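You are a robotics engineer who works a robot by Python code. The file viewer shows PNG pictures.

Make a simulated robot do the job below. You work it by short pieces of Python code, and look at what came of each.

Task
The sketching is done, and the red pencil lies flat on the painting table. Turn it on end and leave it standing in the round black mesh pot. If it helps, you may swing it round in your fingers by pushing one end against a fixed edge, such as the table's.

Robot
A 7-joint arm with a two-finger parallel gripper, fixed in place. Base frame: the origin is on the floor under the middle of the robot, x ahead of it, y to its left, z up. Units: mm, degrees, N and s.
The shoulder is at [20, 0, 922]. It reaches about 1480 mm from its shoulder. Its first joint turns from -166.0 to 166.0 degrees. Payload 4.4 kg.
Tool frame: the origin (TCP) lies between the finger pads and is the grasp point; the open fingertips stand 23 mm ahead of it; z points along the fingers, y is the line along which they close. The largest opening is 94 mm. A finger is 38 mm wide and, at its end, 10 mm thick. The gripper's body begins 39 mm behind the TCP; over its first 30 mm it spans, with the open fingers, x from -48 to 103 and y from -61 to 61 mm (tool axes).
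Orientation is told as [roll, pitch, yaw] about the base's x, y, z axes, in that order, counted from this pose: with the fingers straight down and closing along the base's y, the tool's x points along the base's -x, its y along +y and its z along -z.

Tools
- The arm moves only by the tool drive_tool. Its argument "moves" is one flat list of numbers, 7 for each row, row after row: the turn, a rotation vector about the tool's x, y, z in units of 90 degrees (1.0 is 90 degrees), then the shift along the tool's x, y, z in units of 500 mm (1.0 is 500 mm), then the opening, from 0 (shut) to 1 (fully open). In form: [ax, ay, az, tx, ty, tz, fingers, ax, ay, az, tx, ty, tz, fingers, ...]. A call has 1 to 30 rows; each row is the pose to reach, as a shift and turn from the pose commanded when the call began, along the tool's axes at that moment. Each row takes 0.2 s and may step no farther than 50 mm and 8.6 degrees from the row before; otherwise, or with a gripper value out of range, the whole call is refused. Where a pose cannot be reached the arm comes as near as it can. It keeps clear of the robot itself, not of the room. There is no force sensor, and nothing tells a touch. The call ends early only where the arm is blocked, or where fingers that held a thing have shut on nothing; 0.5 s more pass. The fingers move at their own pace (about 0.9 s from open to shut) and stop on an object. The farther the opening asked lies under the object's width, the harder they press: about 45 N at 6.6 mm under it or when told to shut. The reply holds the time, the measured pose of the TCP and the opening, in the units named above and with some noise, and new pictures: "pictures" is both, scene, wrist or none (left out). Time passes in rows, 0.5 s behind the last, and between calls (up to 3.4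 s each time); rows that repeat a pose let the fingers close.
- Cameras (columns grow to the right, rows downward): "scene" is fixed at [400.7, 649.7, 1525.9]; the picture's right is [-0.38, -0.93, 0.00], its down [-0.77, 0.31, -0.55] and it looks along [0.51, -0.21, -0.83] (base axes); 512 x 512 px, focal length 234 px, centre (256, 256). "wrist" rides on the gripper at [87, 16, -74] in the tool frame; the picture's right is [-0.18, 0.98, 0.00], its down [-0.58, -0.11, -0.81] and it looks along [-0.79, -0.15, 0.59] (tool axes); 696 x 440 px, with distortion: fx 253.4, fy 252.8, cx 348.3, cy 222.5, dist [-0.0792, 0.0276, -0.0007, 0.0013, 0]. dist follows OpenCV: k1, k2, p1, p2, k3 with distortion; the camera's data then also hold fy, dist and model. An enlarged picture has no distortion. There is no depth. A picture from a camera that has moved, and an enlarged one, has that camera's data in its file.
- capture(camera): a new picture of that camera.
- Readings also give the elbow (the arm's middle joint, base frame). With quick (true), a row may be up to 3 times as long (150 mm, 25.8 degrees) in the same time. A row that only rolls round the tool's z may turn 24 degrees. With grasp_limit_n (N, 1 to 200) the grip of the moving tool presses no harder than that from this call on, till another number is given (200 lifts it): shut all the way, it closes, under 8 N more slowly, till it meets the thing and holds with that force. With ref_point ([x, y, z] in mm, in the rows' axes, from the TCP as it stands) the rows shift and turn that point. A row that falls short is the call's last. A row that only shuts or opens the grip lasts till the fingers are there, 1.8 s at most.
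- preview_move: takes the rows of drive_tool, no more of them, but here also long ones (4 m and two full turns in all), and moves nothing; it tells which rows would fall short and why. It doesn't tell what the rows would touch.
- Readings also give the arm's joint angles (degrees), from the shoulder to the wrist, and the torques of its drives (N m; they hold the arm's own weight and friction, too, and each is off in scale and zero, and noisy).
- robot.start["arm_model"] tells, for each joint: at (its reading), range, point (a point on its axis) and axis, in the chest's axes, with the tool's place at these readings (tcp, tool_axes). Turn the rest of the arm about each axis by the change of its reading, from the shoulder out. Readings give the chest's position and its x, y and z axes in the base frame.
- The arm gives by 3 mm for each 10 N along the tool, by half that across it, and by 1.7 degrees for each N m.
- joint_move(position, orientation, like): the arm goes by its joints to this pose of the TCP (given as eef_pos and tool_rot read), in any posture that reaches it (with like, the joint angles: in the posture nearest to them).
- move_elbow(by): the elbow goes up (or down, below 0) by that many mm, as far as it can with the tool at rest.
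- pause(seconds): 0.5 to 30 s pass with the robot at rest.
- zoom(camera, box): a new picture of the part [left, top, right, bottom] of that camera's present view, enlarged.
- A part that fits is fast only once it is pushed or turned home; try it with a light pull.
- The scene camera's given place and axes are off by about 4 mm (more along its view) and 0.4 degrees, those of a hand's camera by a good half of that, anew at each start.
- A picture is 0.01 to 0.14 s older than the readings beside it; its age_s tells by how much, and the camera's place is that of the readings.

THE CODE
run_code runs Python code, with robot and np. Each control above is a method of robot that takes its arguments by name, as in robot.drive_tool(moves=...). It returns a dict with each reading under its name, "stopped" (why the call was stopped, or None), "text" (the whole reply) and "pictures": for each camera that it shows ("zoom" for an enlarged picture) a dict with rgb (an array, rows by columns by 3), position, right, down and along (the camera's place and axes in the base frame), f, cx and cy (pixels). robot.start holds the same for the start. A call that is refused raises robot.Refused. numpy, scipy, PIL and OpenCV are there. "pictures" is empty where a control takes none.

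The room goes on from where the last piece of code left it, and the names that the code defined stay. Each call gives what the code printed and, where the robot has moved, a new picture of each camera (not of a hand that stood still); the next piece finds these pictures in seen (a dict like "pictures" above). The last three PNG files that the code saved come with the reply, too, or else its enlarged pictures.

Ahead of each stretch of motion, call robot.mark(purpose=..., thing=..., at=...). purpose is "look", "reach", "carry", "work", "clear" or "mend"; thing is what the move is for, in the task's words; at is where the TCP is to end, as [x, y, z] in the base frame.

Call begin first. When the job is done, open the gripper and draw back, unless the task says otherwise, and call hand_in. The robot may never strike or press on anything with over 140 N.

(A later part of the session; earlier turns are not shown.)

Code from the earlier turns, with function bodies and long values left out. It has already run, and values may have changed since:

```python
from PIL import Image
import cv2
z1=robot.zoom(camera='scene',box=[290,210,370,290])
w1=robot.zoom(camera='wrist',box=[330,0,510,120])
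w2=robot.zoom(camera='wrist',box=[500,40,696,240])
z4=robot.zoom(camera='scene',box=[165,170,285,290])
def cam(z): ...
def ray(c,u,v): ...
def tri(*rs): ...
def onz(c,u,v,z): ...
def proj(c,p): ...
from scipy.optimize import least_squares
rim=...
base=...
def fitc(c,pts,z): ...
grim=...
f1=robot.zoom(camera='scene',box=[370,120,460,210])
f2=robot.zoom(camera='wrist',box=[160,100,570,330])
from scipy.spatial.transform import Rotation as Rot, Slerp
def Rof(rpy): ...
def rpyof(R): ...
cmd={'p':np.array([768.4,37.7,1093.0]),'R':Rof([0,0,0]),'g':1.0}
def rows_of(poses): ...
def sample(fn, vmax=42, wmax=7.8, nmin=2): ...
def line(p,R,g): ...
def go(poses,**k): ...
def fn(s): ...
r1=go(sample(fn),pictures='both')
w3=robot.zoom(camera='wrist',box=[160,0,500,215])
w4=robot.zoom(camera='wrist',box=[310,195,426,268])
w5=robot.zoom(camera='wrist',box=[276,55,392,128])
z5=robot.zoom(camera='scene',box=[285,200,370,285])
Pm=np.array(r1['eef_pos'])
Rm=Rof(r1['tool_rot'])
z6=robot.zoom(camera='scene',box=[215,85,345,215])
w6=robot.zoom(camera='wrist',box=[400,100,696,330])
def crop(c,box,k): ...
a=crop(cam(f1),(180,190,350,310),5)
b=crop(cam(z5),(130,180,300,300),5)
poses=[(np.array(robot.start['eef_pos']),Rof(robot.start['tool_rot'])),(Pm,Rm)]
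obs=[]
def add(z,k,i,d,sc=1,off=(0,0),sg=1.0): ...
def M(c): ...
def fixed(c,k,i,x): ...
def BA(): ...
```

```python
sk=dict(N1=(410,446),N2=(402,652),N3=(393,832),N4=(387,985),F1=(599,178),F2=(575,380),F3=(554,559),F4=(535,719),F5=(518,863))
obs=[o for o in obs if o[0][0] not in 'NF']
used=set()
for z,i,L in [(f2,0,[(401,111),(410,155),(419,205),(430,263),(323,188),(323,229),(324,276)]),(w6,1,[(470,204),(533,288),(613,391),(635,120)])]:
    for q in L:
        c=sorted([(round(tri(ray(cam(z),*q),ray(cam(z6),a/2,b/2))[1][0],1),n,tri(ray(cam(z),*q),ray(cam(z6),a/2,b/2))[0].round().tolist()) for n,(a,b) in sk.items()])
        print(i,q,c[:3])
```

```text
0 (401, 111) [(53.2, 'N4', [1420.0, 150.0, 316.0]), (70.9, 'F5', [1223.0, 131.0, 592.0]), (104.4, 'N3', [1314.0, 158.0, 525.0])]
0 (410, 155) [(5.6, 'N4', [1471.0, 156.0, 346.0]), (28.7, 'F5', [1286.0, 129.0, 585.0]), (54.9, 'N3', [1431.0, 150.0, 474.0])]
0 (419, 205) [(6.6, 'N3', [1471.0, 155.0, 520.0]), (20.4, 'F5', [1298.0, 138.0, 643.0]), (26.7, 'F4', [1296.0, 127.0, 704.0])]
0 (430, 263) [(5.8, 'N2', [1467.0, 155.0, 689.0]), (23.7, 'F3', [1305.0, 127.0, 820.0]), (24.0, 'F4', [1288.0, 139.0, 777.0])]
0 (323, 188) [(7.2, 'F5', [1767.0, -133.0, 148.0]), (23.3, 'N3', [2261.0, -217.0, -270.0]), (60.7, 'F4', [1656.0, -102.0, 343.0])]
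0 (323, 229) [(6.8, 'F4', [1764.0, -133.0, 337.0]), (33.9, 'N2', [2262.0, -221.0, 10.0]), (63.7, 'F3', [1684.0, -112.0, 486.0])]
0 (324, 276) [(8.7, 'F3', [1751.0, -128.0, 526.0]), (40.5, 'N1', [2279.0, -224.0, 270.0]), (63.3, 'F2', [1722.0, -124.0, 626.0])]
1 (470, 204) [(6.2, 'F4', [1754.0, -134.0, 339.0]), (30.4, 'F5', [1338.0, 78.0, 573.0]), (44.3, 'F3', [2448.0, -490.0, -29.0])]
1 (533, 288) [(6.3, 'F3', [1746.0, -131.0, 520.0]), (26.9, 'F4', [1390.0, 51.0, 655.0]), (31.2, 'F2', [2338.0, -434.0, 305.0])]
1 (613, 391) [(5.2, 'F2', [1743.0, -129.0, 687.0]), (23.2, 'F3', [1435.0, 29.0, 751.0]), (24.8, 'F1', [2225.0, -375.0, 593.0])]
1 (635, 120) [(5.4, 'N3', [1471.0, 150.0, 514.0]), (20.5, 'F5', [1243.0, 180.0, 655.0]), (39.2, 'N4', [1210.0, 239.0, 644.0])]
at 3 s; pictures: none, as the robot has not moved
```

```python
add(z6,'s',0,{k:sk[k] for k in ['N2','N3','N4','F2','F3','F4','F5']},2)
add(f2,'w',0,dict(N4=(410,155),N3=(419,205),N2=(430,263),F5=(323,188),F4=(323,229),F3=(324,276)))
add(w6,'w',1,dict(F4=(470,204),F3=(533,288),F2=(613,391),N3=(635,120)))
X,PT=BA()
for n in ['tc','cc']: print(n,onz(fixed(cam(w1),'w',0,X),*{'tc':(74,138),'cc':(115,44)}[n],750))
zc=PT['tip'][2];c5=fixed(cam(w5),'w',1,X)
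print('dia',np.linalg.norm(onz(c5,324,297,zc)-onz(c5,397,279,zc)),'E',onz(fixed(cam(w1),'w',0,X),231,254,zc),'L',np.linalg.norm(onz(fixed(cam(w1),'w',0,X),231,254,zc)-PT['tip']))
for nm,z,k in [('a',w3,'w'),('b',z5,'s')]:
    im=cv2.resize(cam(z)['rgb'],None,fx=2,fy=2,interpolation=cv2.INTER_CUBIC)
    for sy in(-1,1):
        for y in (17,27):
            pts=np.array([proj(fixed(cam(z),k,1,X),Pm+Rm@np.array([x,sy*y,zz]))*2 for x,zz in [(19,0),(19,23),(-19,23),(-19,0)]])
            cv2.polylines(im,[pts.round().astype(np.int32)],False,(255,255,0),1)
    Image.fromarray(im).save(nm+'.png')
```

```text
cost 15.058568734114331
[1.25, -4.01, -3.44, 0.13, 0.27, 0.14, -2.23, -1.78, -1.73, 0.11, -0.01, 0.35, 27.04, -48.92, 39.33, 21.57, 0.3, 0.16, -0.03, -0.07, 0.02, -0.07, -0.42, 0.2, 0.0, 0.02, -0.14, 0.04]
[2.47, 3.28, 3.67, 0.17, 0.15, 0.16, 0.52, 2.76, 2.36, 0.16, 0.17, 0.18, 1.08, 3.39, 0.3, 0.24]
F2 [1749.8 -138.8  690.7] [9.1 5.1 6.1]
F3 [1750.7 -139.7  523.8] [11.3  6.1  7.8]
F4 [1752.7 -139.6  345.9] [13.7  7.1 10.8]
F5 [1741.3 -133.   172.4] [14.8  7.4 14.7]
N2 [1459.6  148.8  696.2] [6.  2.7 5.5]
N3 [1464.9  147.6  524. ] [7.4 2.7 6.4]
N4 [1456.2  150.9  362.7] [7.7 3.3 8.6]
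b1 [1038.8  375.5  767.7] [2.3 1.8 3.8]
b2 [994.1 331.4 767.7] [2.  1.5 3.8]
b3 [942.4 472.5 767.7] [1.8 1.7 3.8]
b4 [897.2 427.8 767.7] [1.7 1.8 3.8]
cc [770.6  45.2 748.2] [1.1 1.2 4. ]
cone [784.7 229.1 756. ] [0.7 1.1 3.5]
fcc [1422.6  697.3  748.7] [5.  2.8 4.3]
fe [844.6  92.8 756.1] [1.  1.1 3.5]
fr [839.4 104.7 756.1] [1.  1.1 3.5]
ftc [1446.5  669.5  746.2] [5.3 2.8 4.4]
tc [797.1  23.8 746.9] [1.3 1.3 4.3]
tip [778.  244.4 756. ] [0.7 1.1 3.5]
[('tc', 's', 0, [0.3, 1.3]), ('N3', 'w', 0, [-1.2, -1.6]), ('F3', 'w', 0, [-1.4, -1.7])]
tc [796.   23.9 750. ]
cc [770.2  45.2 750. ]
dia 7.445615064113842 E [848.5  83.4 756. ] L 175.7855742257034
at 3 s; pictures: a.png, b.png
```

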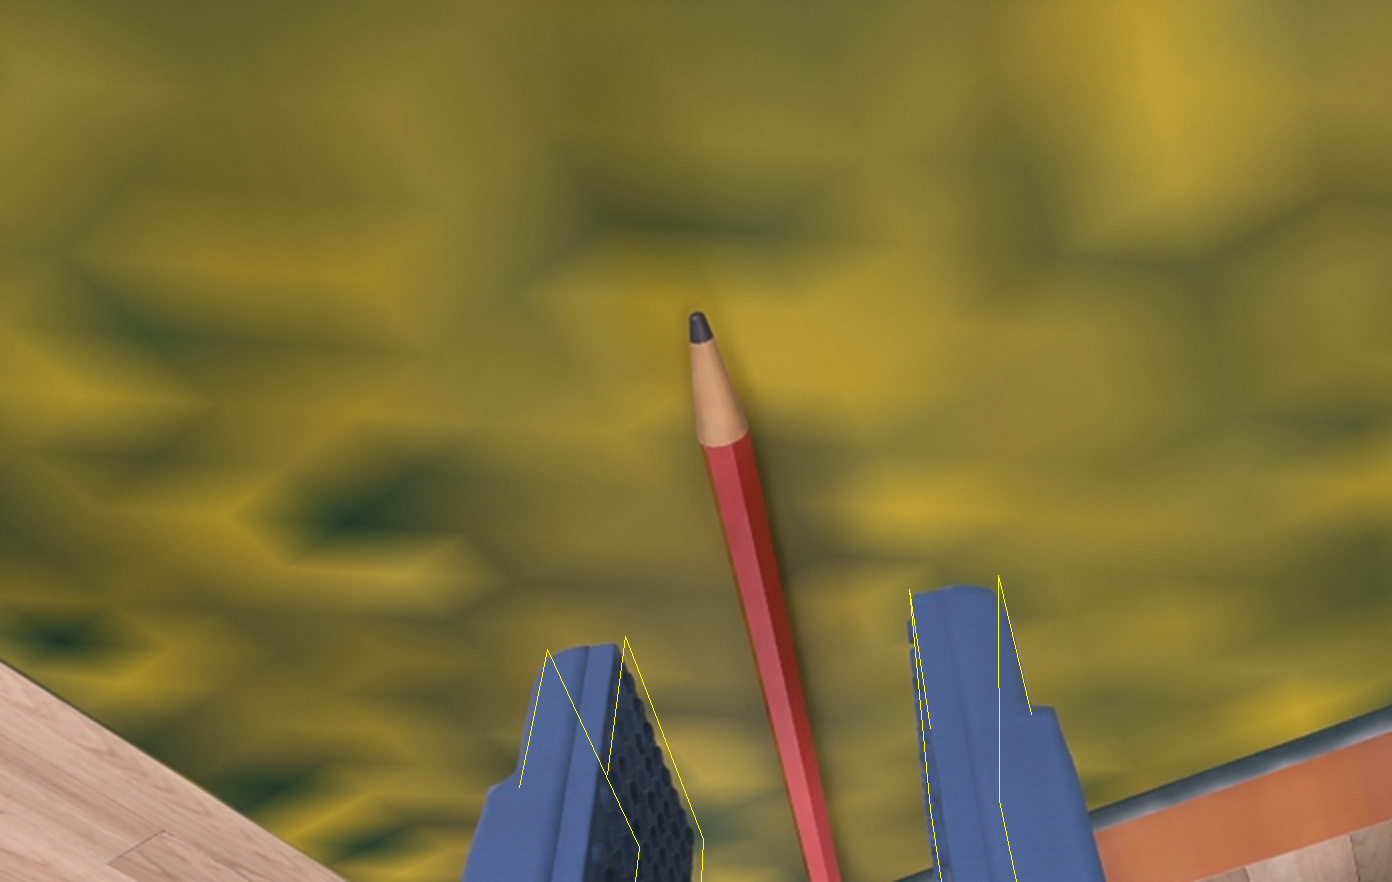

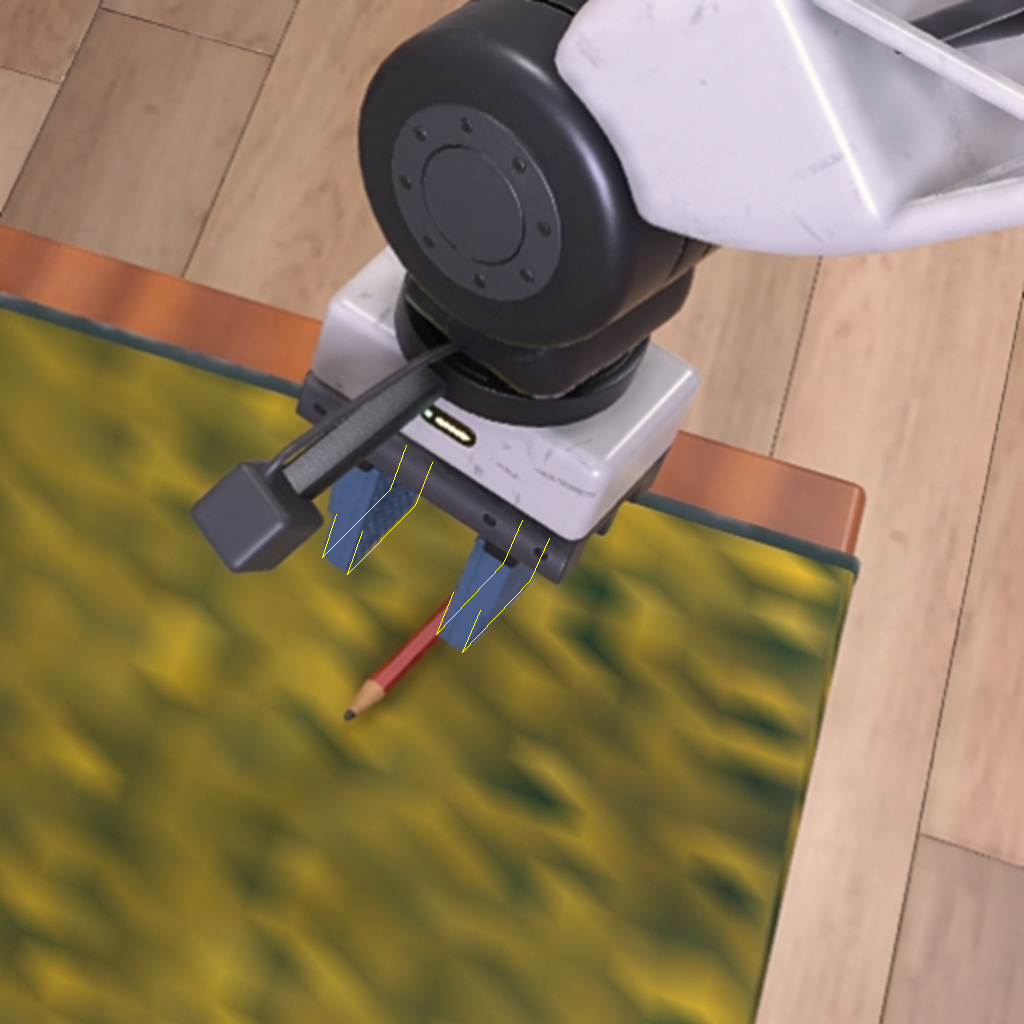

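```python
E=np.array([848.5,83.4,756]);T=PT['tip'];u=(T-E)/np.linalg.norm(T-E);az=np.degrees(np.arctan2(u[1],u[0]))
G=E+138*u;G[2]=776.0;Rg=Rof([0,0,az-180]);print(G,az)
robot.mark(purpose='reach',thing='red pencil',at=G.tolist())
r2=go(sample(line(G,Rg,0.26),vmax=16),pictures='both')
w7=robot.zoom(camera='wrist',box=[270,100,460,290])
z7=robot.zoom(camera='scene',box=[285,200,370,285])
c7=fixed(cam(w7),'w',None,X)
for n in ['tip','cone']: print(n,proj(c7,PT[n]))
```

```text
[793.2 209.8 776. ] 113.64426705475074
time: 4.5
eef_pos: [793.2, 207.8, 774.4]
tool_rot: [0.0, -0.1, -66.1]
finger_gap: 26.1
joint angles: [-15.2, 20.7, 26.4, 97.6, -0.2, 35.4, 81.6]
joint torques: [-1.02, -59.0, -44.34, -17.96, -0.44, 0.27, -0.06]
elbow: [404.5, 105.8, 1431.7]
joints allow a turn about the tool's z of: [90.0, -250.0]
chest position: [-1.5, -0.1, 922.1]
chest axes: [[1.0, 0.0, 0.0], [0.0, 1.0, 0.0], [0.0, 0.0, 1.0]]
cmd [793.2 209.8 776. ] [  0.    0.  -66.4] rows 4
tip [285.7  36.2]
cone [304.4 115.7]
at 5 s; pictures: scene, wrist, 025_zoom.png, 026_zoom.png
```

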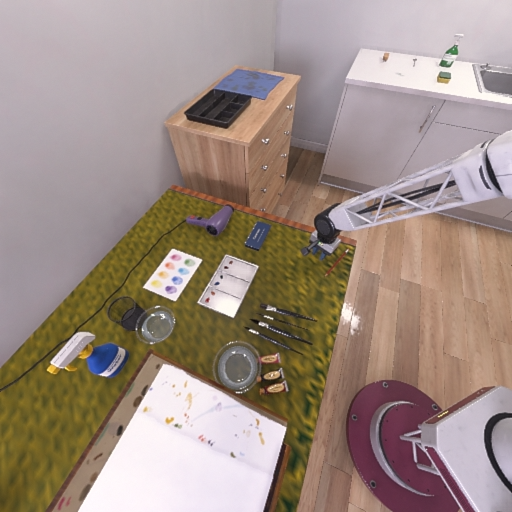

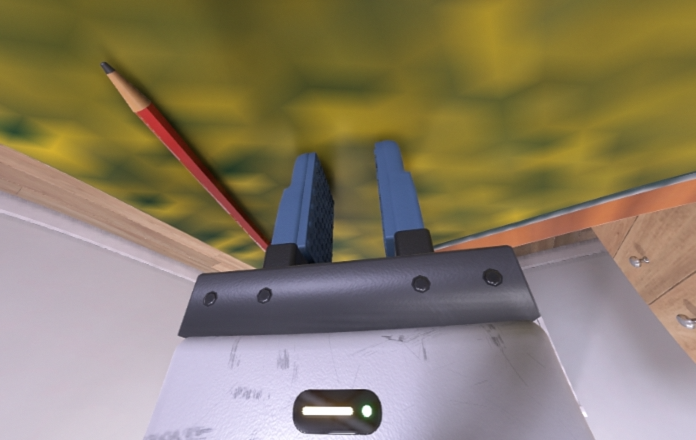

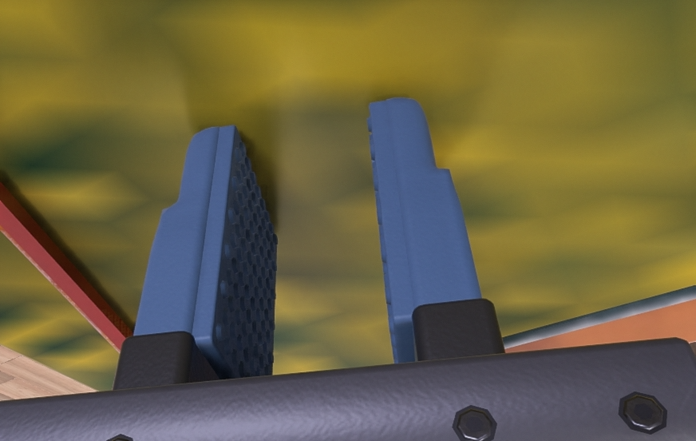

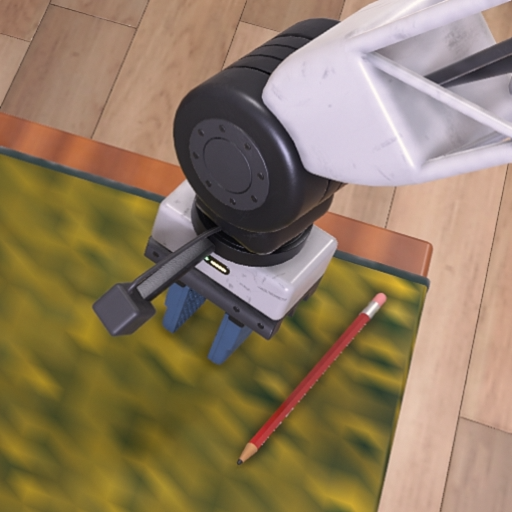

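```python
z8=robot.zoom(camera='scene',box=[285,200,370,285])
w8=robot.zoom(camera='wrist',box=[60,40,380,270])
w9=robot.zoom(camera='wrist',box=[75,50,191,123])
print(w9['text'])
```

```text
5.47 times; it has an f, cx and cy of its own
at 5 s; pictures: 028_zoom.png, 029_zoom.png, 030_zoom.png
```

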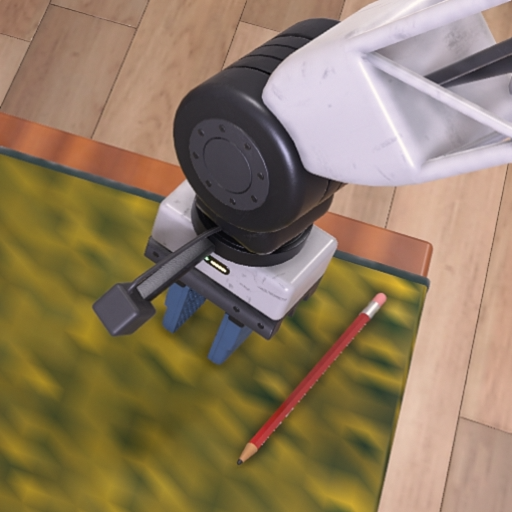

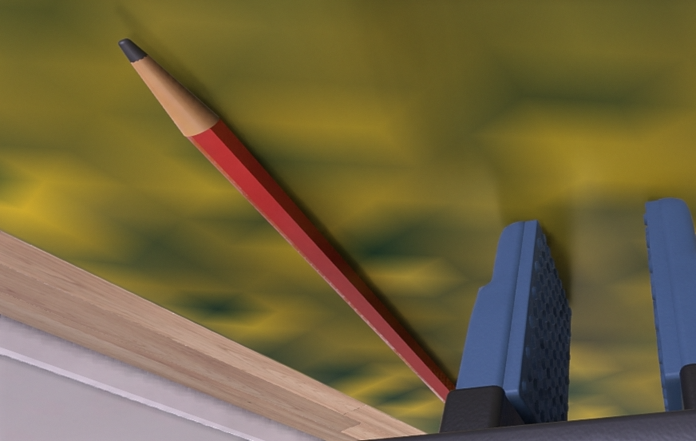

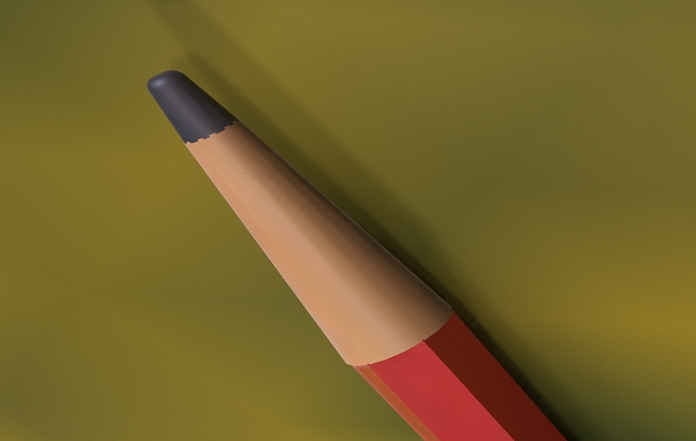

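```python
poses.append((np.array(r2['eef_pos']),Rof(r2['tool_rot'])))
add(z8,'s',2,dict(tip2=(238.5,464),cone2=(253,447)),sg=1.5)
add(w9,'w',2,dict(tip2=(158,76),cone2=(401,336)),sg=3)
X,PT=BA()
c8=fixed(cam(z8),'s',2,X);c9=fixed(cam(w9),'w',2,X);cw8=fixed(cam(w8),'w',2,X);c5=fixed(cam(w5),'w',1,X)
print(cam(w7)['position'],cam(w8)['position'],cam(w9)['position'])
for z in [752,754,756]:
    t=onz(c8,238.5,464,z);e=onz(c8,384,294,z);print(z,'scene',t,e,np.linalg.norm(t-e),np.degrees(np.arctan2(*(t-e)[1::-1])))
    t=onz(c9,158,76,z);e=onz(cw8,450,393,z);print('   wrist',t,e,np.degrees(np.arctan2(*(t-e)[1::-1])),'cone len',np.linalg.norm(t-onz(c9,401,336,z)),np.linalg.norm(onz(c5,319,104,z)-onz(c5,360,287,z)))
    def dia(c,a,b):
        o,d1=ray(c,*a);_,d2=ray(c,*b);m=onz(c,(a[0]+b[0])/2,(a[1]+b[1])/2,z);return np.linalg.norm(d1-d2)*np.linalg.norm(m-o)
    print('   dia',dia(c9,(350,365),(453,309)),dia(c5,(324,297),(397,279)))
```

```text
cost 15.091562428362284
[1.24, -4.01, -3.44, 0.13, 0.27, 0.14, -2.22, -1.79, -1.74, 0.11, -0.02, 0.35, 27.04, -48.92, 39.33, 21.57, 0.31, 0.16, -0.02, -0.07, 0.02, -0.07, -0.42, 0.2, 0.0, 0.02, -0.14, 0.04, 0.0, 0.01, -0.0, 0.0, -0.0, -0.0]
[2.47, 3.28, 3.66, 0.17, 0.15, 0.16, 0.52, 2.76, 2.35, 0.16, 0.17, 0.18, 1.08, 3.39, 0.29, 0.24]
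F2 [1749.8 -138.9  690.7] [9.1 5.1 6. ]
F3 [1750.6 -139.7  523.8] [11.3  6.1  7.8]
F4 [1752.7 -139.6  345.9] [13.7  7.1 10.8]
F5 [1741.3 -133.1  172.4] [14.8  7.4 14.6]
N2 [1459.6  148.8  696.2] [6.  2.7 5.5]
N3 [1464.9  147.6  524. ] [7.4 2.7 6.4]
N4 [1456.2  150.9  362.7] [7.6 3.3 8.5]
b1 [1038.7  375.5  767.7] [2.3 1.8 3.8]
b2 [994.1 331.4 767.7] [2.  1.5 3.8]
b3 [942.4 472.5 767.7] [1.8 1.7 3.8]
b4 [897.2 427.8 767.7] [1.7 1.8 3.8]
cc [770.6  45.2 748.2] [1.1 1.2 4. ]
cone [784.7 229.1 756. ] [0.7 1.1 3.5]
cone2 [701.5 231.4 755.3] [0.9 1.4 3.6]
fcc [1422.6  697.3  748.7] [5.  2.8 4.3]
fe [844.6  92.8 756.1] [1.  1.1 3.5]
fr [839.3 104.7 756.1] [1.  1.1 3.5]
ftc [1446.4  669.5  746.2] [5.2 2.8 4.4]
tc [797.1  23.8 746.9] [1.3 1.3 4.3]
tip [778.  244.4 756. ] [0.7 1.1 3.5]
tip2 [694.6 246.  755.3] [1.  1.4 3.6]
[('tc', 's', 0, [0.3, 1.3]), ('N3', 'w', 0, [-1.2, -1.6]), ('F3', 'w', 0, [-1.4, -1.7])]
[772.1 295.9 849. ] [772.1 295.9 849. ] [772.1 295.9 849. ]
752 scene [695.8 244.4 752. ] [771.5  83.1 752. ] 178.18458178558083 115.14498994504729
   wrist [692.  244.1 752. ] [747.8 126.3 752. ] 115.3614059111761 cone len 16.682812667012172 17.2701743670799
   dia 7.708637435063396 7.574907478770636
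754 scene [695.  245.5 754. ] [770.5  84.6 754. ] 177.72710250830016 115.14498994504724
   wrist [693.6 245.3 754. ] [748.3 129.8 754. ] 115.3614059111761 cone len 16.3373521228321 17.02623601515024
   dia 7.549010270486446 7.467913165504575
756 scene [694.3 246.5 756. ] [769.6  86.  756. ] 177.26962323101972 115.14498994504734
   wrist [695.2 246.4 756. ] [748.7 133.4 756. ] 115.36140591117605 cone len 15.991891578652032 16.782297663220646
   dia 7.389383105909496 7.3609188522385125
at 5 s; pictures: none, as the robot has not moved
```

```python
az=115.25;u=np.array([np.cos(np.radians(az)),np.sin(np.radians(az)),0])
G=PT['tip2']-38*u;G[2]=776.0;Rg=Rof([0,0,az-180-0.2])
robot.mark(purpose='mend',thing='red pencil',at=G.tolist())
p0=cmd['p'].copy();ln=line(G,Rg,0.26)
def bez(pts,s):
    pts=[np.array(p,float) for p in pts]
    while len(pts)>1: pts=[(1-s)*a+s*b for a,b in zip(pts[:-1],pts[1:])]
    return pts[0]
up=np.array([0,0,1.])
def fn(s):
    _,R,g=ln(s);return (bez([p0,p0+28*up,p0+48*up,G+48*up,G+28*up,G],s),R,g)
ps=sample(fn,vmax=26);print([p[0].round().tolist() for p in ps])
r3=go(ps,pictures='both')
w10=robot.zoom(camera='wrist',box=[270,100,460,290])
```

```text
[[793.0, 210.0, 782.0], [790.0, 210.0, 797.0], [776.0, 210.0, 810.0], [752.0, 211.0, 815.0], [728.0, 211.0, 810.0], [714.0, 212.0, 797.0], [711.0, 212.0, 782.0], [711.0, 212.0, 776.0]]
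time: 6.5
eef_pos: [710.6, 210.9, 775.7]
tool_rot: [0.0, -0.2, -65.2]
finger_gap: 26.1
joint angles: [-17.1, 14.7, 28.9, 104.8, -0.3, 31.5, 82.5]
joint torques: [-0.34, -50.64, -43.03, -15.36, -0.31, 0.22, 0.01]
elbow: [357.7, 102.9, 1458.5]
joints allow a turn about the tool's z of: [90.0, -250.0]
chest position: [-1.5, -0.1, 922.1]
chest axes: [[1.0, 0.0, 0.0], [0.0, 1.0, 0.0], [0.0, 0.0, 1.0]]
cmd [710.8 211.6 776. ] [  0.   0. -65.] rows 8
at 7 s; pictures: scene, wrist, 032_zoom.png
```

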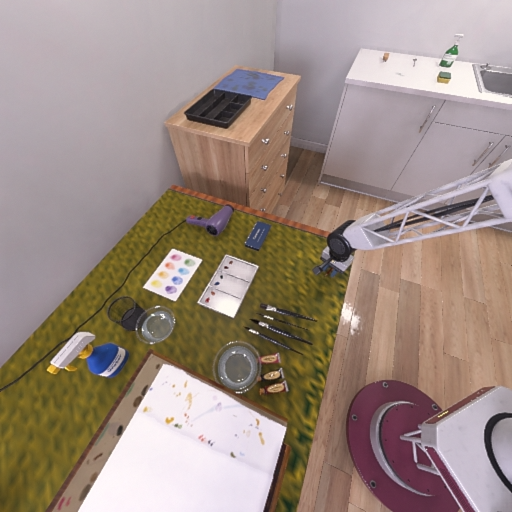

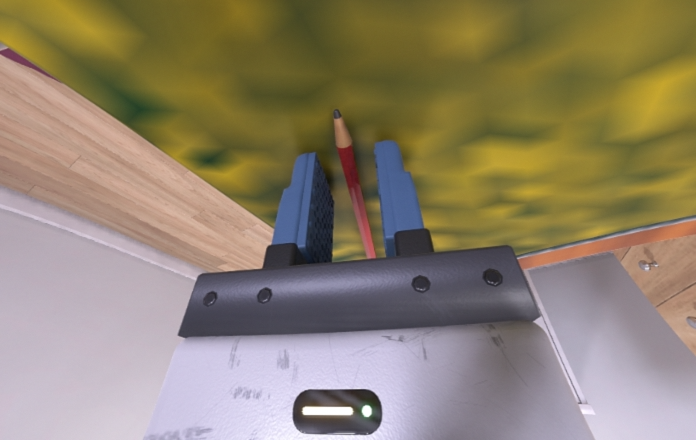

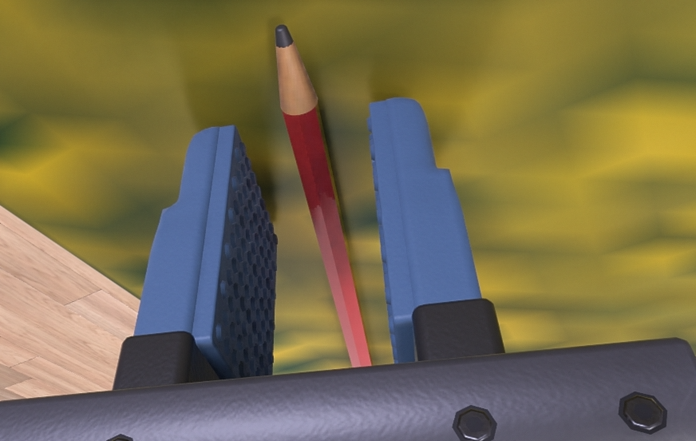

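```python
poses.append((np.array(r3['eef_pos']),Rof(r3['tool_rot'])))
c10=fixed(cam(w10),'w',None,X)
print(cam(w10)['position'])
for a,b in [((158,76),(281,25)),((401,336),(299.5,106))]:
    p,e=tri(ray(c9,*a),ray(c10,*b));print(p,e,poses[3][1].T@(p-poses[3][0]))
# finger tip edge of left finger (inner face y=-13): depth in tool frame
P_,R_=poses[3]
for q in [(233,125),(277,238),(369,102)]:
    o,d=ray(c10,*q);o=R_.T@(o-P_);d=R_.T@d
    print(q,[(o+d*(x-o[0])/d[0]) for x in((18.5,) if q[1]<200 else (-18.5,))])
```

```text
[689.5 296.9 850.7]
[695.4 246.5 756.3] [0.019558012400049698, 0.019558012399999204] [38.8  1.1 19.3]
[702.2 231.8 756.4] [0.38769897233732364, 0.3876989723372352] [22.5  1.1 19.2]
(233, 125) [array([ 18.5, -13.7,  21.5])]
(277, 238) [array([-18.5, -13.2,  22.3])]
(369, 102) [array([18.5, 14.3, 21.8])]
at 7 s; pictures: none, as the robot has not moved
```

```python
robot.mark(purpose='reach',thing='red pencil',at=G.tolist())
r4=go([(G,Rg,0.0)],grasp_limit_n=25,pictures='both')
w11=robot.zoom(camera='wrist',box=[270,100,460,290])
z9=robot.zoom(camera='scene',box=[95,280,180,365])
cs=fixed(cam(z9),'s',0,X);zt=752
print('base',fitc(cs,base,zt+3))
for h in [85,90,95,100]: print(h,fitc(cs,rim,zt+h))
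for h in [80,100]: print('glass',h,fitc(cs,grim,zt+h))
```

```text
time: 7.9
eef_pos: [710.7, 210.8, 775.8]
tool_rot: [0.0, -0.2, -65.2]
finger_gap: 6.3
joint angles: [-17.1, 14.7, 28.9, 104.8, -0.3, 31.5, 82.4]
joint torques: [-0.75, -50.05, -42.57, -16.02, -0.49, 0.21, -0.11]
elbow: [357.7, 102.9, 1458.5]
joints allow a turn about the tool's z of: [90.0, -250.0]
chest position: [-1.5, -0.1, 922.1]
chest axes: [[1.0, 0.0, 0.0], [0.0, 1.0, 0.0], [0.0, 0.0, 1.0]]
cmd [710.8 211.6 776. ] [  0.   0. -65.] rows 1
base (array([802. , 927.2,  40.9]), np.float64(0.6844048037206036))
85 (array([804.6, 929.2,  40.3]), np.float64(1.0255918607097598))
90 (array([801.7, 927.2,  40. ]), np.float64(1.0182027029933778))
95 (array([798.8, 925.1,  39.7]), np.float64(1.0108135453055311))
100 (array([795.9, 923.1,  39.4]), np.float64(1.0034243876499431))
glass 80 (array([719.5, 842.1,  56.2]), np.float64(1.1203944195355362))
glass 100 (array([710.4, 836.6,  54.6]), np.float64(1.0883366338404983))
at 8 s; pictures: scene, wrist, 035_zoom.png, 036_zoom.png
```

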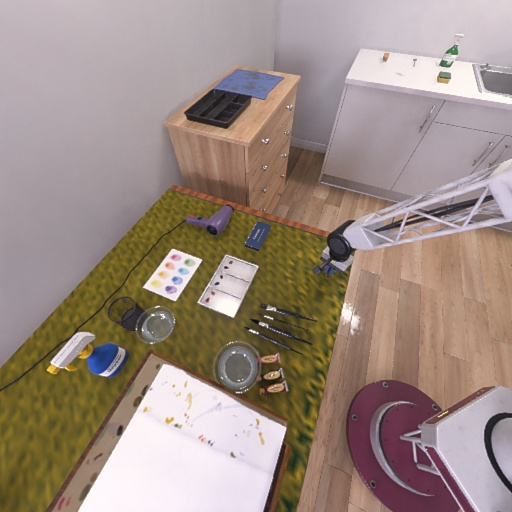

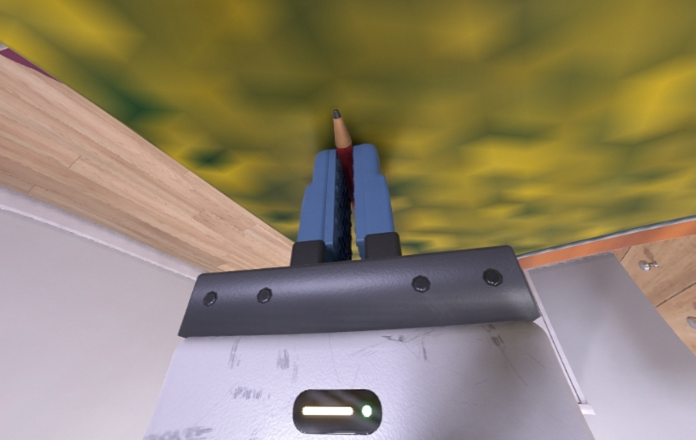

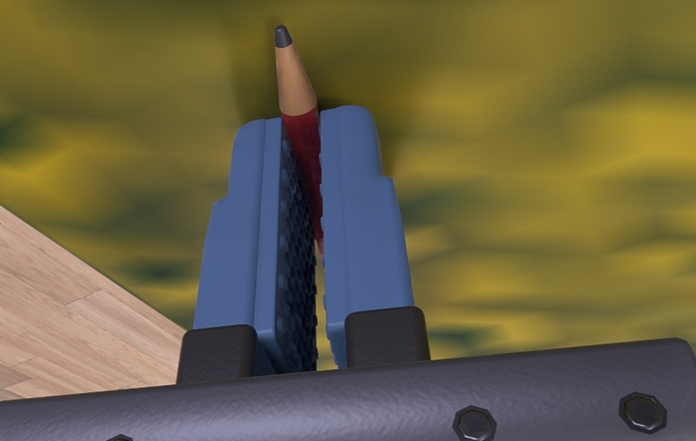

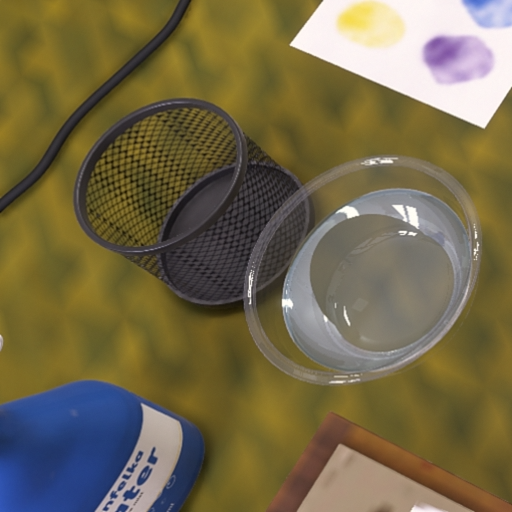

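```python
er=np.array([-137.,0,19.5]);pot=np.array([802.,927,754])
a=110;dv=np.array([np.cos(np.radians(a)),np.sin(np.radians(a)),0]);Rp=Rof([0,71,a-180])
Pend=pot-Rp@er
We=np.array([pot[0]+12,pot[1]-95,905.]);W=We-Rp@er
p0=cmd['p'].copy();ln=line(W,Rp,0)
ctrl=[p0,p0+[0,0,190],W+[-15,-330,10],W]
ss=np.linspace(0,1,200);L=np.r_[0,np.cumsum(np.linalg.norm(np.diff([bez(ctrl,s) for s in ss],axis=0),axis=1))];L/=L[-1]
def fn(s):
    k=np.clip((s-0.04)/0.9,0,1);k=k*k*(3-2*k)
    return (bez(ctrl,np.interp(s,L,ss)),ln(k)[1],0.0)
ps=sample(fn,vmax=46);print([(p[0]+p[1]@er).round().tolist() for p in ps])
pv=robot.preview_move(moves=rows_of(ps))['text'];print(pv)
if 'every row' in pv:
    robot.mark(purpose='carry',thing='red pencil',at=Pend.tolist())
    r5=go(ps,pictures='both')
    z10=robot.zoom(camera='scene',box=[20,190,190,360])
```

```text
[[769.0, 88.0, 760.0], [769.0, 88.0, 772.0], [770.0, 91.0, 791.0], [772.0, 99.0, 816.0], [775.0, 116.0, 843.0], [780.0, 143.0, 868.0], [786.0, 179.0, 887.0], [791.0, 220.0, 898.0], [796.0, 264.0, 904.0], [799.0, 312.0, 907.0], [802.0, 363.0, 907.0], [804.0, 416.0, 907.0], [805.0, 470.0, 906.0], [805.0, 525.0, 905.0], [806.0, 580.0, 905.0], [807.0, 634.0, 905.0], [807.0, 686.0, 905.0], [809.0, 733.0, 906.0], [811.0, 770.0, 906.0], [812.0, 797.0, 906.0], [813.0, 817.0, 905.0], [814.0, 828.0, 905.0], [814.0, 832.0, 905.0]]
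every row is in reach
time: 13.0
eef_pos: [805.5, 856.2, 1042.4]
tool_rot: [0.1, 71.0, -70.0]
finger_gap: 6.3
joint angles: [-39.7, 39.1, 15.4, 62.7, 80.9, 64.2, 68.2]
joint torques: [-0.15, -78.67, -54.13, -27.33, 0.61, 0.89, -0.25]
elbow: [417.3, 329.5, 1342.2]
joints allow a turn about the tool's z of: [100.0, -250.0]
chest position: [-1.5, -0.1, 922.1]
chest axes: [[1.0, 0.0, 0.0], [0.0, 1.0, 0.0], [0.0, 0.0, 1.0]]
cmd [ 805.1  856.6 1040.9] [ -0.  71. -70.] rows 23
at 13 s; pictures: scene, wrist, 040_zoom.png
```

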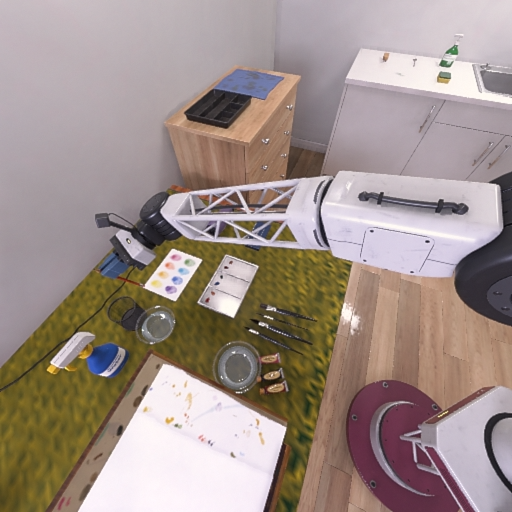

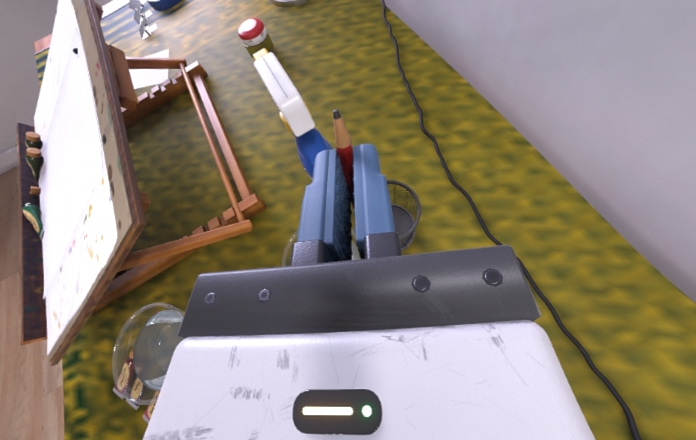

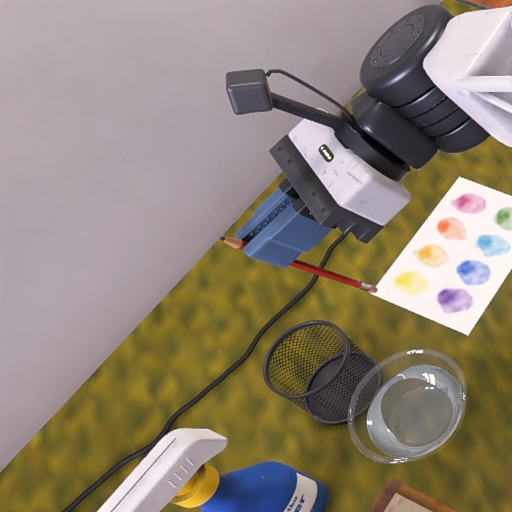

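```python
w12=robot.zoom(camera='wrist',box=[310,165,460,260])
P_,R_=np.array(r5['eef_pos']),Rof(r5['tool_rot'])
th=np.linspace(0,2*np.pi,40)
def overlay(z,k,nm,P_,R_):
    c=fixed(cam(z),k,None,X);im=cv2.resize(c['rgb'],None,fx=2,fy=2,interpolation=cv2.INTER_CUBIC)
    for zz in(755,842):
        for t in th: cv2.circle(im,tuple((proj(c,[802+40*np.cos(t),927+40*np.sin(t),zz])*2).round().astype(int).tolist()),2,(0,255,255),-1)
    for q in(er,[38.8,0,19.5]): cv2.circle(im,tuple((proj(c,P_+R_@q)*2).round().astype(int).tolist()),4,(0,255,0),1)
    Image.fromarray(im).save(nm)
overlay(w12,'w','a.png',P_,R_);overlay(z10,'s','b.png',P_,R_)
```

```text
at 13 s; pictures: a.png, b.png
```

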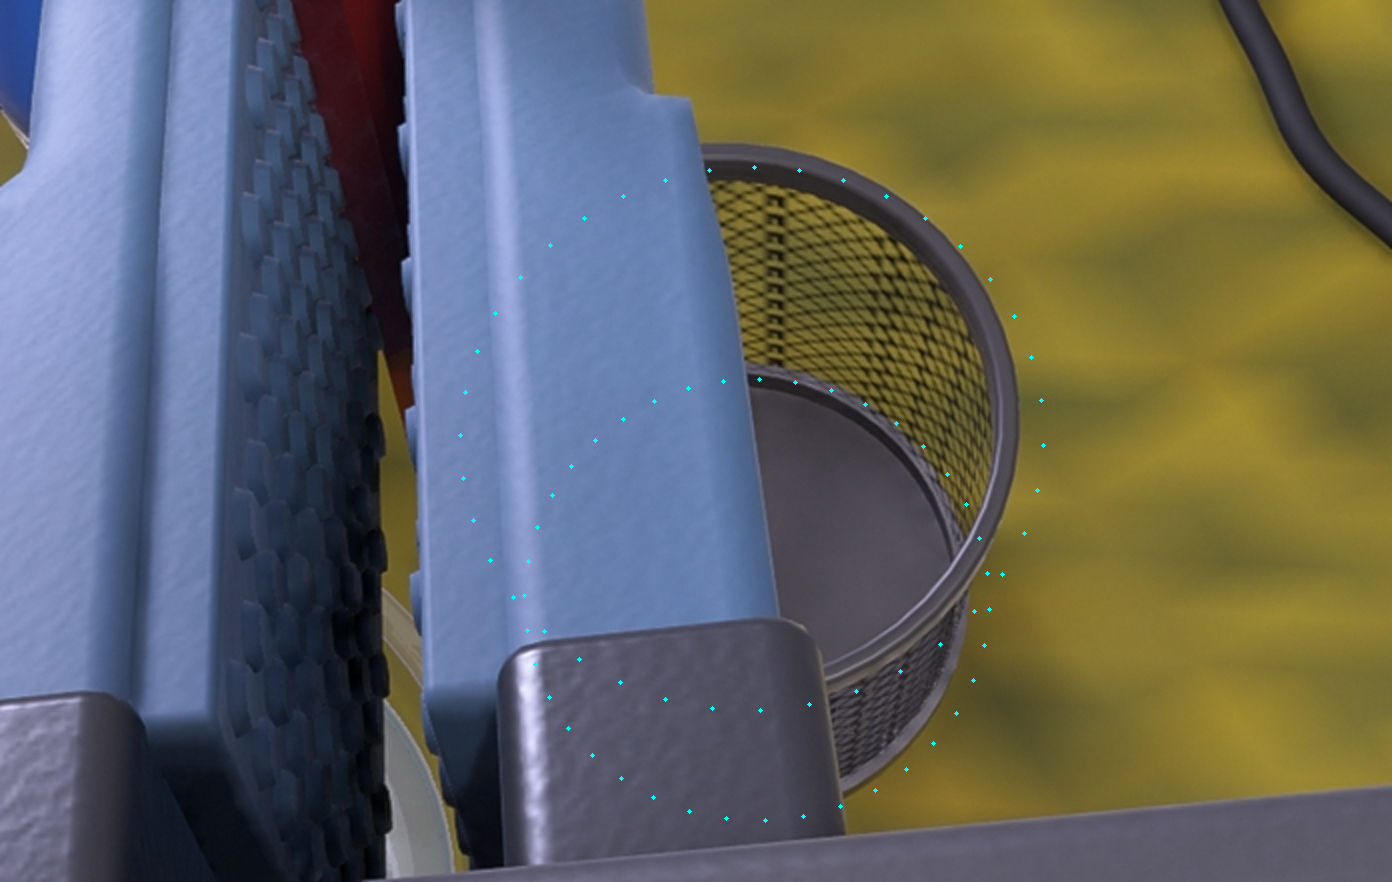

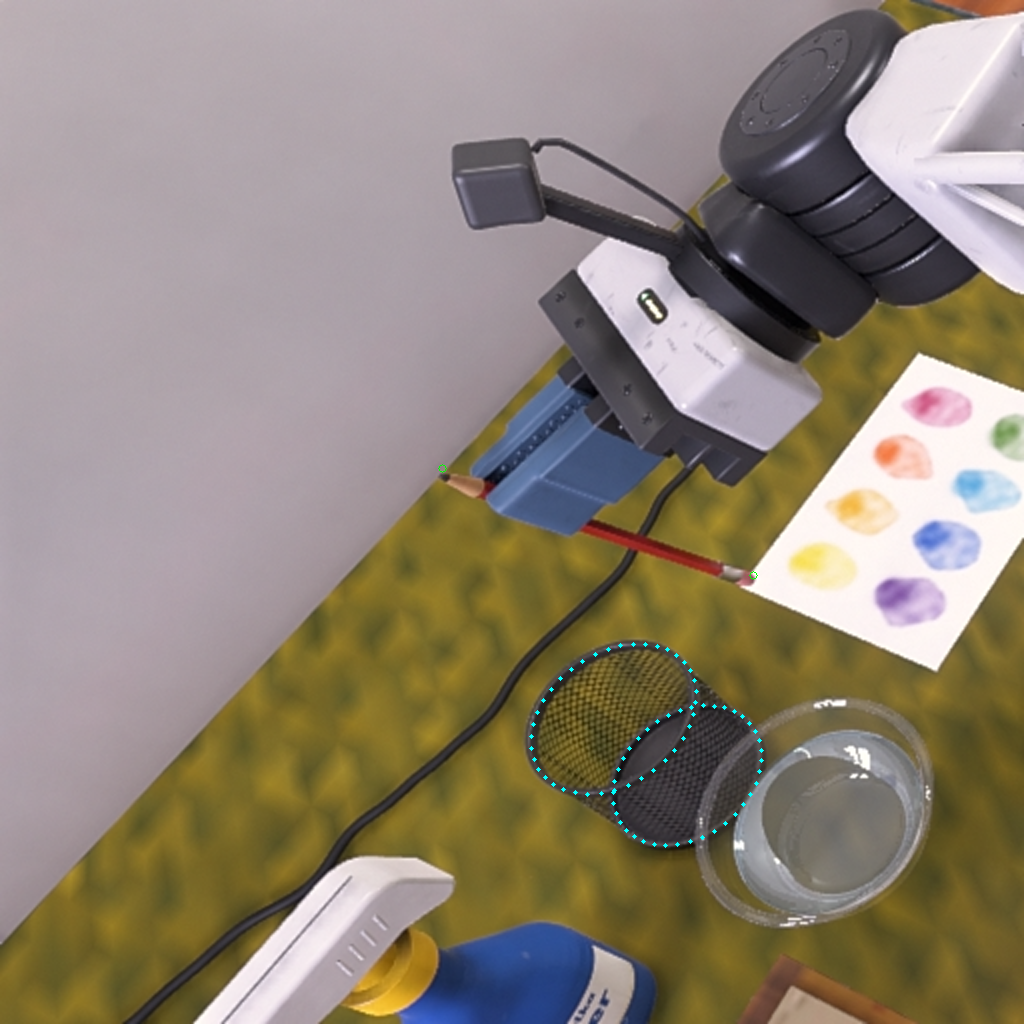

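```python
poses.append((P_,R_))
add(z10,'s',4,{'_s4':(560,297),'_s3':(579,323),'_s2':(628,391),'_s1':(648,419)},2)
import io,contextlib
with contextlib.redirect_stdout(io.StringIO()): X,PT=BA()
print(X[:16].round(2).tolist(),PT['tip2'])
cw=fixed(cam(w12),'w',None,X);cs=fixed(cam(z9),'s',0,X)
wr=np.array([(715,162),(780,165),(850,187),(920,232),(970,295),(998,365),(1003,430),(990,510),(955,580),(900,642),(835,682)])/2
wb=np.array([(755,371),(820,386),(880,422),(925,470),(955,530),(963,610),(945,680),(905,742),(850,785)])/2
for h in [835,840,845,850]: print(h,fitc(cw,wr,h),fitc(cs,rim,h))
for h in [750,755,760]: print(h,fitc(cw,wb,h),fitc(cs,base,h))
c=fixed(cam(z10),'s',0,X)
for q in [(756,579),(439,476)]:
    o,d=ray(c,q[0]/2,q[1]/2);o=R_.T@(o-P_);d=R_.T@d;print(o-d*o[1]/d[1])
```

```text
[0.74, -6.42, -3.67, 0.02, 0.3, 0.24, -2.13, -1.26, -1.95, 0.19, -0.07, 0.41, 26.97, -49.41, 39.3, 21.58] [694.7 246.1 755.8]
835 (array([795.6, 928.8,  41.5]), np.float64(0.48202022185301274)) (array([807.8, 930.4,  40.5]), np.float64(1.0293722415040705))
840 (array([796.1, 927.1,  40.8]), np.float64(0.4743683175735427)) (array([804.9, 928.4,  40.2]), np.float64(1.0219933594277464))
845 (array([796.7, 925.4,  40.2]), np.float64(0.466716413009614)) (array([802. , 926.3,  39.9]), np.float64(1.0146144772363215))
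850 (array([797.3, 923.7,  39.5]), np.float64(0.45906450915356345)) (array([799.1, 924.3,  39.6]), np.float64(1.007235594927586))
750 (array([796.3, 928.1,  41.3]), np.float64(0.12654158587431397)) (array([806.4, 929.4,  41.2]), np.float64(0.6699199926332042))
755 (array([796.7, 926.8,  40.8]), np.float64(0.12495968744428154)) (array([803.8, 927.6,  41. ]), np.float64(0.6656394209635792))
760 (array([797.2, 925.5,  40.2]), np.float64(0.12337778896397822)) (array([801.2, 925.8,  40.7]), np.float64(0.6613588492533324))
[-138.6    0.    19.6]
[39.1  0.  20.9]
at 13 s; pictures: none, as the robot has not moved
```

```python
er=np.array([-137.5,0,19.7]);pot=np.array([797.5,926.5,756.5]);Pend=pot-Rp@er
p0=cmd['p'].copy();top=np.array([Pend[0],Pend[1],p0[2]])
ctrl=[p0,top,top,Pend]
L=np.r_[0,np.cumsum(np.linalg.norm(np.diff([bez(ctrl,s) for s in ss],axis=0),axis=1))];L/=L[-1]
t=np.arange(1,13)/12;sv=1-(1-t)**2.4*(1+2.4*t)
ps=[(bez(ctrl,np.interp(s,L,ss)),Rp,0.0) for s in sv];print([(p[0]+p[1]@er).round().tolist() for p in ps])
pv=robot.preview_move(moves=rows_of(ps))['text'];print(pv)
if 'every row' in pv:
    robot.mark(purpose='carry',thing='red pencil',at=Pend.tolist())
    r6=go(ps,pictures='both')
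    z11=robot.zoom(camera='scene',box=[85,260,175,350])
    w13=robot.zoom(camera='wrist',box=[240,100,480,290])
```

```text
[[813.0, 838.0, 904.0], [810.0, 853.0, 904.0], [806.0, 875.0, 904.0], [802.0, 901.0, 898.0], [799.0, 919.0, 877.0], [798.0, 925.0, 848.0], [798.0, 926.0, 821.0], [798.0, 926.0, 798.0], [798.0, 926.0, 779.0], [798.0, 926.0, 765.0], [798.0, 926.0, 758.0], [798.0, 926.0, 756.0]]
every row is in reach
time: 15.6
eef_pos: [787.5, 951.4, 893.0]
tool_rot: [0.2, 71.0, -69.8]
finger_gap: 6.3
joint angles: [-43.9, 49.6, 16.4, 55.4, 84.9, 60.1, 64.0]
joint torques: [-2.12, -83.14, -54.06, -23.19, 0.44, 0.87, -0.19]
elbow: [442.0, 408.5, 1233.6]
joints allow a turn about the tool's z of: [110.0, -250.0]
chest position: [-1.5, -0.1, 922.1]
chest axes: [[1.0, 0.0001, 0.0], [-0.0001, 1.0, 0.0], [0.0, 0.0, 1.0]]
cmd [788.6 951.1 892.9] [ -0.  71. -70.] rows 12
at 16 s; pictures: scene, wrist, 045_zoom.png, 046_zoom.png
```

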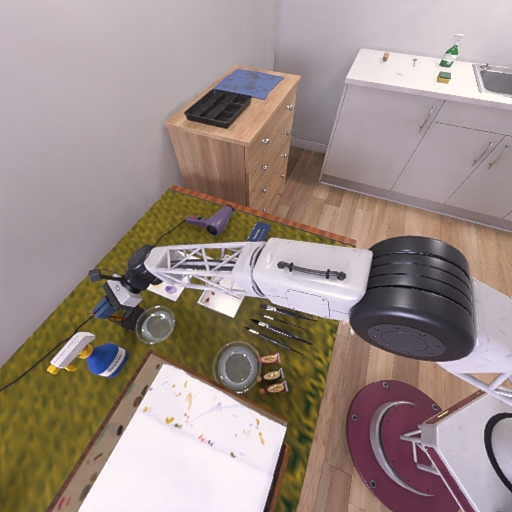

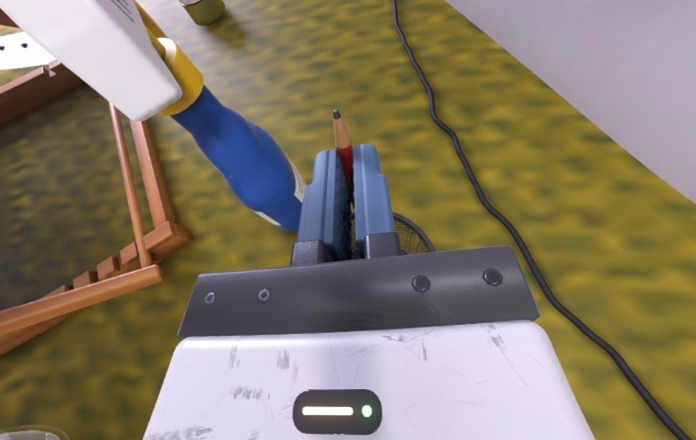

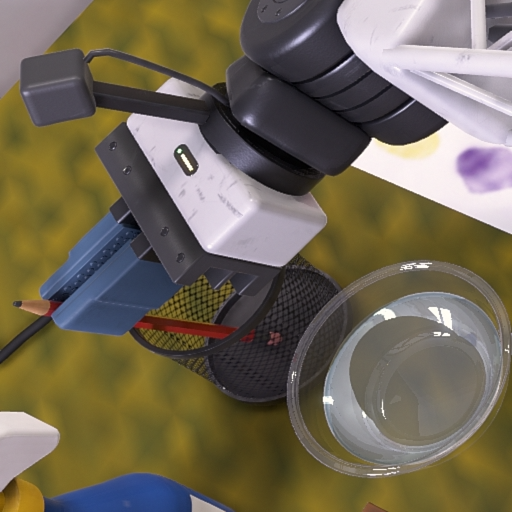

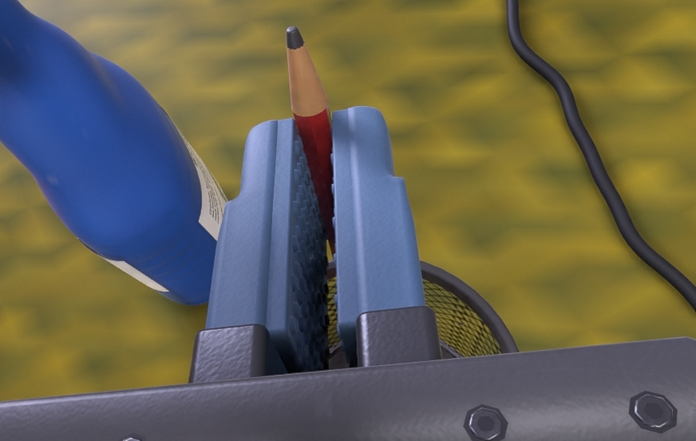

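```python
p0=cmd['p'].copy();back=-Rp[:,2];Q=p0+back*130+np.array([0,0,100.])
robot.mark(purpose='clear',thing='red pencil',at=Q.tolist())
def fn(s): return (bez([p0,p0+back*90,Q],s),Rp,0.45+0.55*s)
ps=[(p0,Rp,0.45)]+sample(fn,vmax=36)
r7=go(ps,pictures='both')
z12=robot.zoom(camera='scene',box=[95,280,180,365])
z13=robot.zoom(camera='scene',box=[35,260,195,420])
```

```text
time: 18.7
eef_pos: [831.8, 834.8, 1036.1]
tool_rot: [0.4, 71.1, -69.8]
finger_gap: 92.3
joint angles: [-37.9, 39.8, 15.7, 61.5, 80.3, 65.8, 67.9]
joint torques: [-0.12, -80.34, -56.27, -26.07, 0.68, 0.81, -0.29]
elbow: [432.7, 319.1, 1332.6]
joints allow a turn about the tool's z of: [100.0, -250.0]
chest position: [-1.5, -0.1, 922.1]
chest axes: [[1.0, -0.0001, 0.0], [0.0001, 1.0, 0.0], [0.0, 0.0, 1.0]]
cmd [ 830.6  835.6 1035.2] [ -0.  71. -70.] rows 9
at 19 s; pictures: scene, wrist, 049_zoom.png, 050_zoom.png
```

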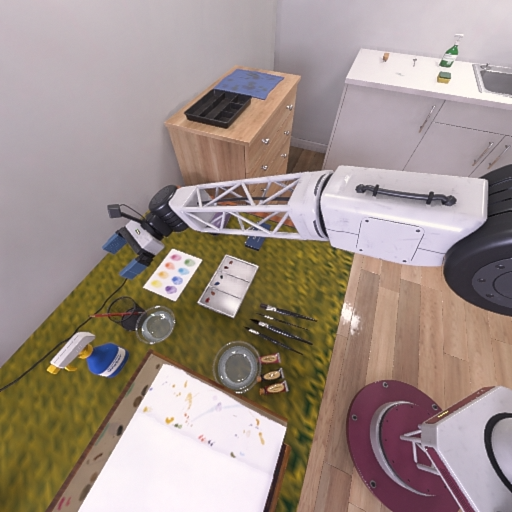

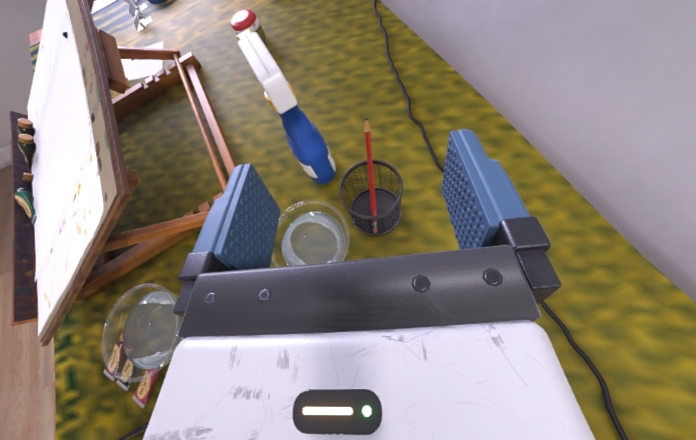

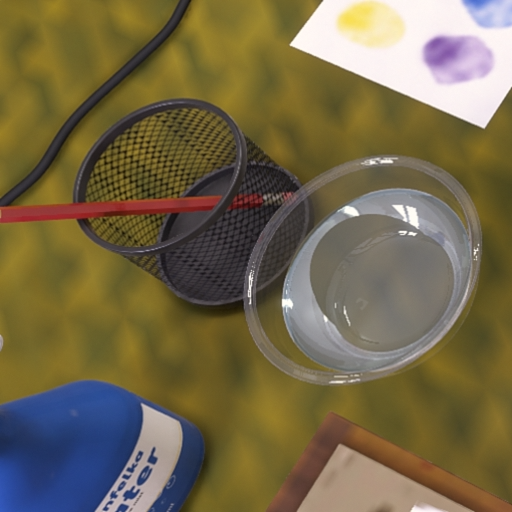

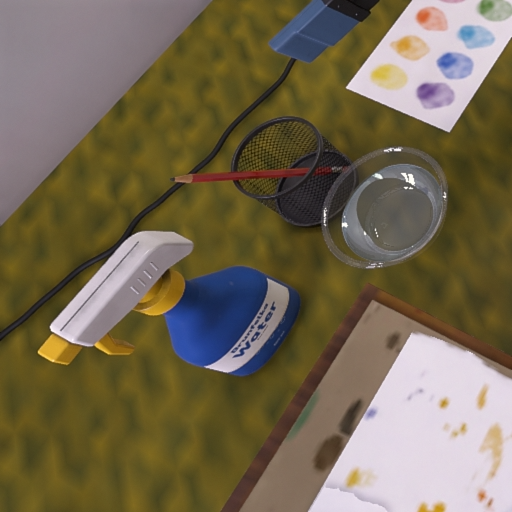

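```python
w14=robot.zoom(camera='wrist',box=[270,110,480,245])
cw=fixed(r7['pictures']['wrist'],'w',None,X)
t,e1=tri(ray(cw,366,118),ray(fixed(cam(z13),'s',0,X),170,179));e,e2=tri(ray(cw,375,232),ray(fixed(cam(z12),'s',0,X),297,197))
print(t,e1,e,e2,np.linalg.norm(t-e),np.degrees(np.arccos((t-e)[2]/np.linalg.norm(t-e))))
z14=robot.zoom(camera='scene',box=[0,150,362,512])
z15=robot.zoom(camera='scene',box=[35,260,195,420])
```

```text
[782.3 989.2 902.8] [1.4406389442931564, 1.4406389442931935] [806.2 890.4 764. ] [0.24679458868524534, 0.24679458868530202] 172.01959309186867 36.23602664875746
at 19 s; pictures: 052_zoom.png, 053_zoom.png, 054_zoom.png
```

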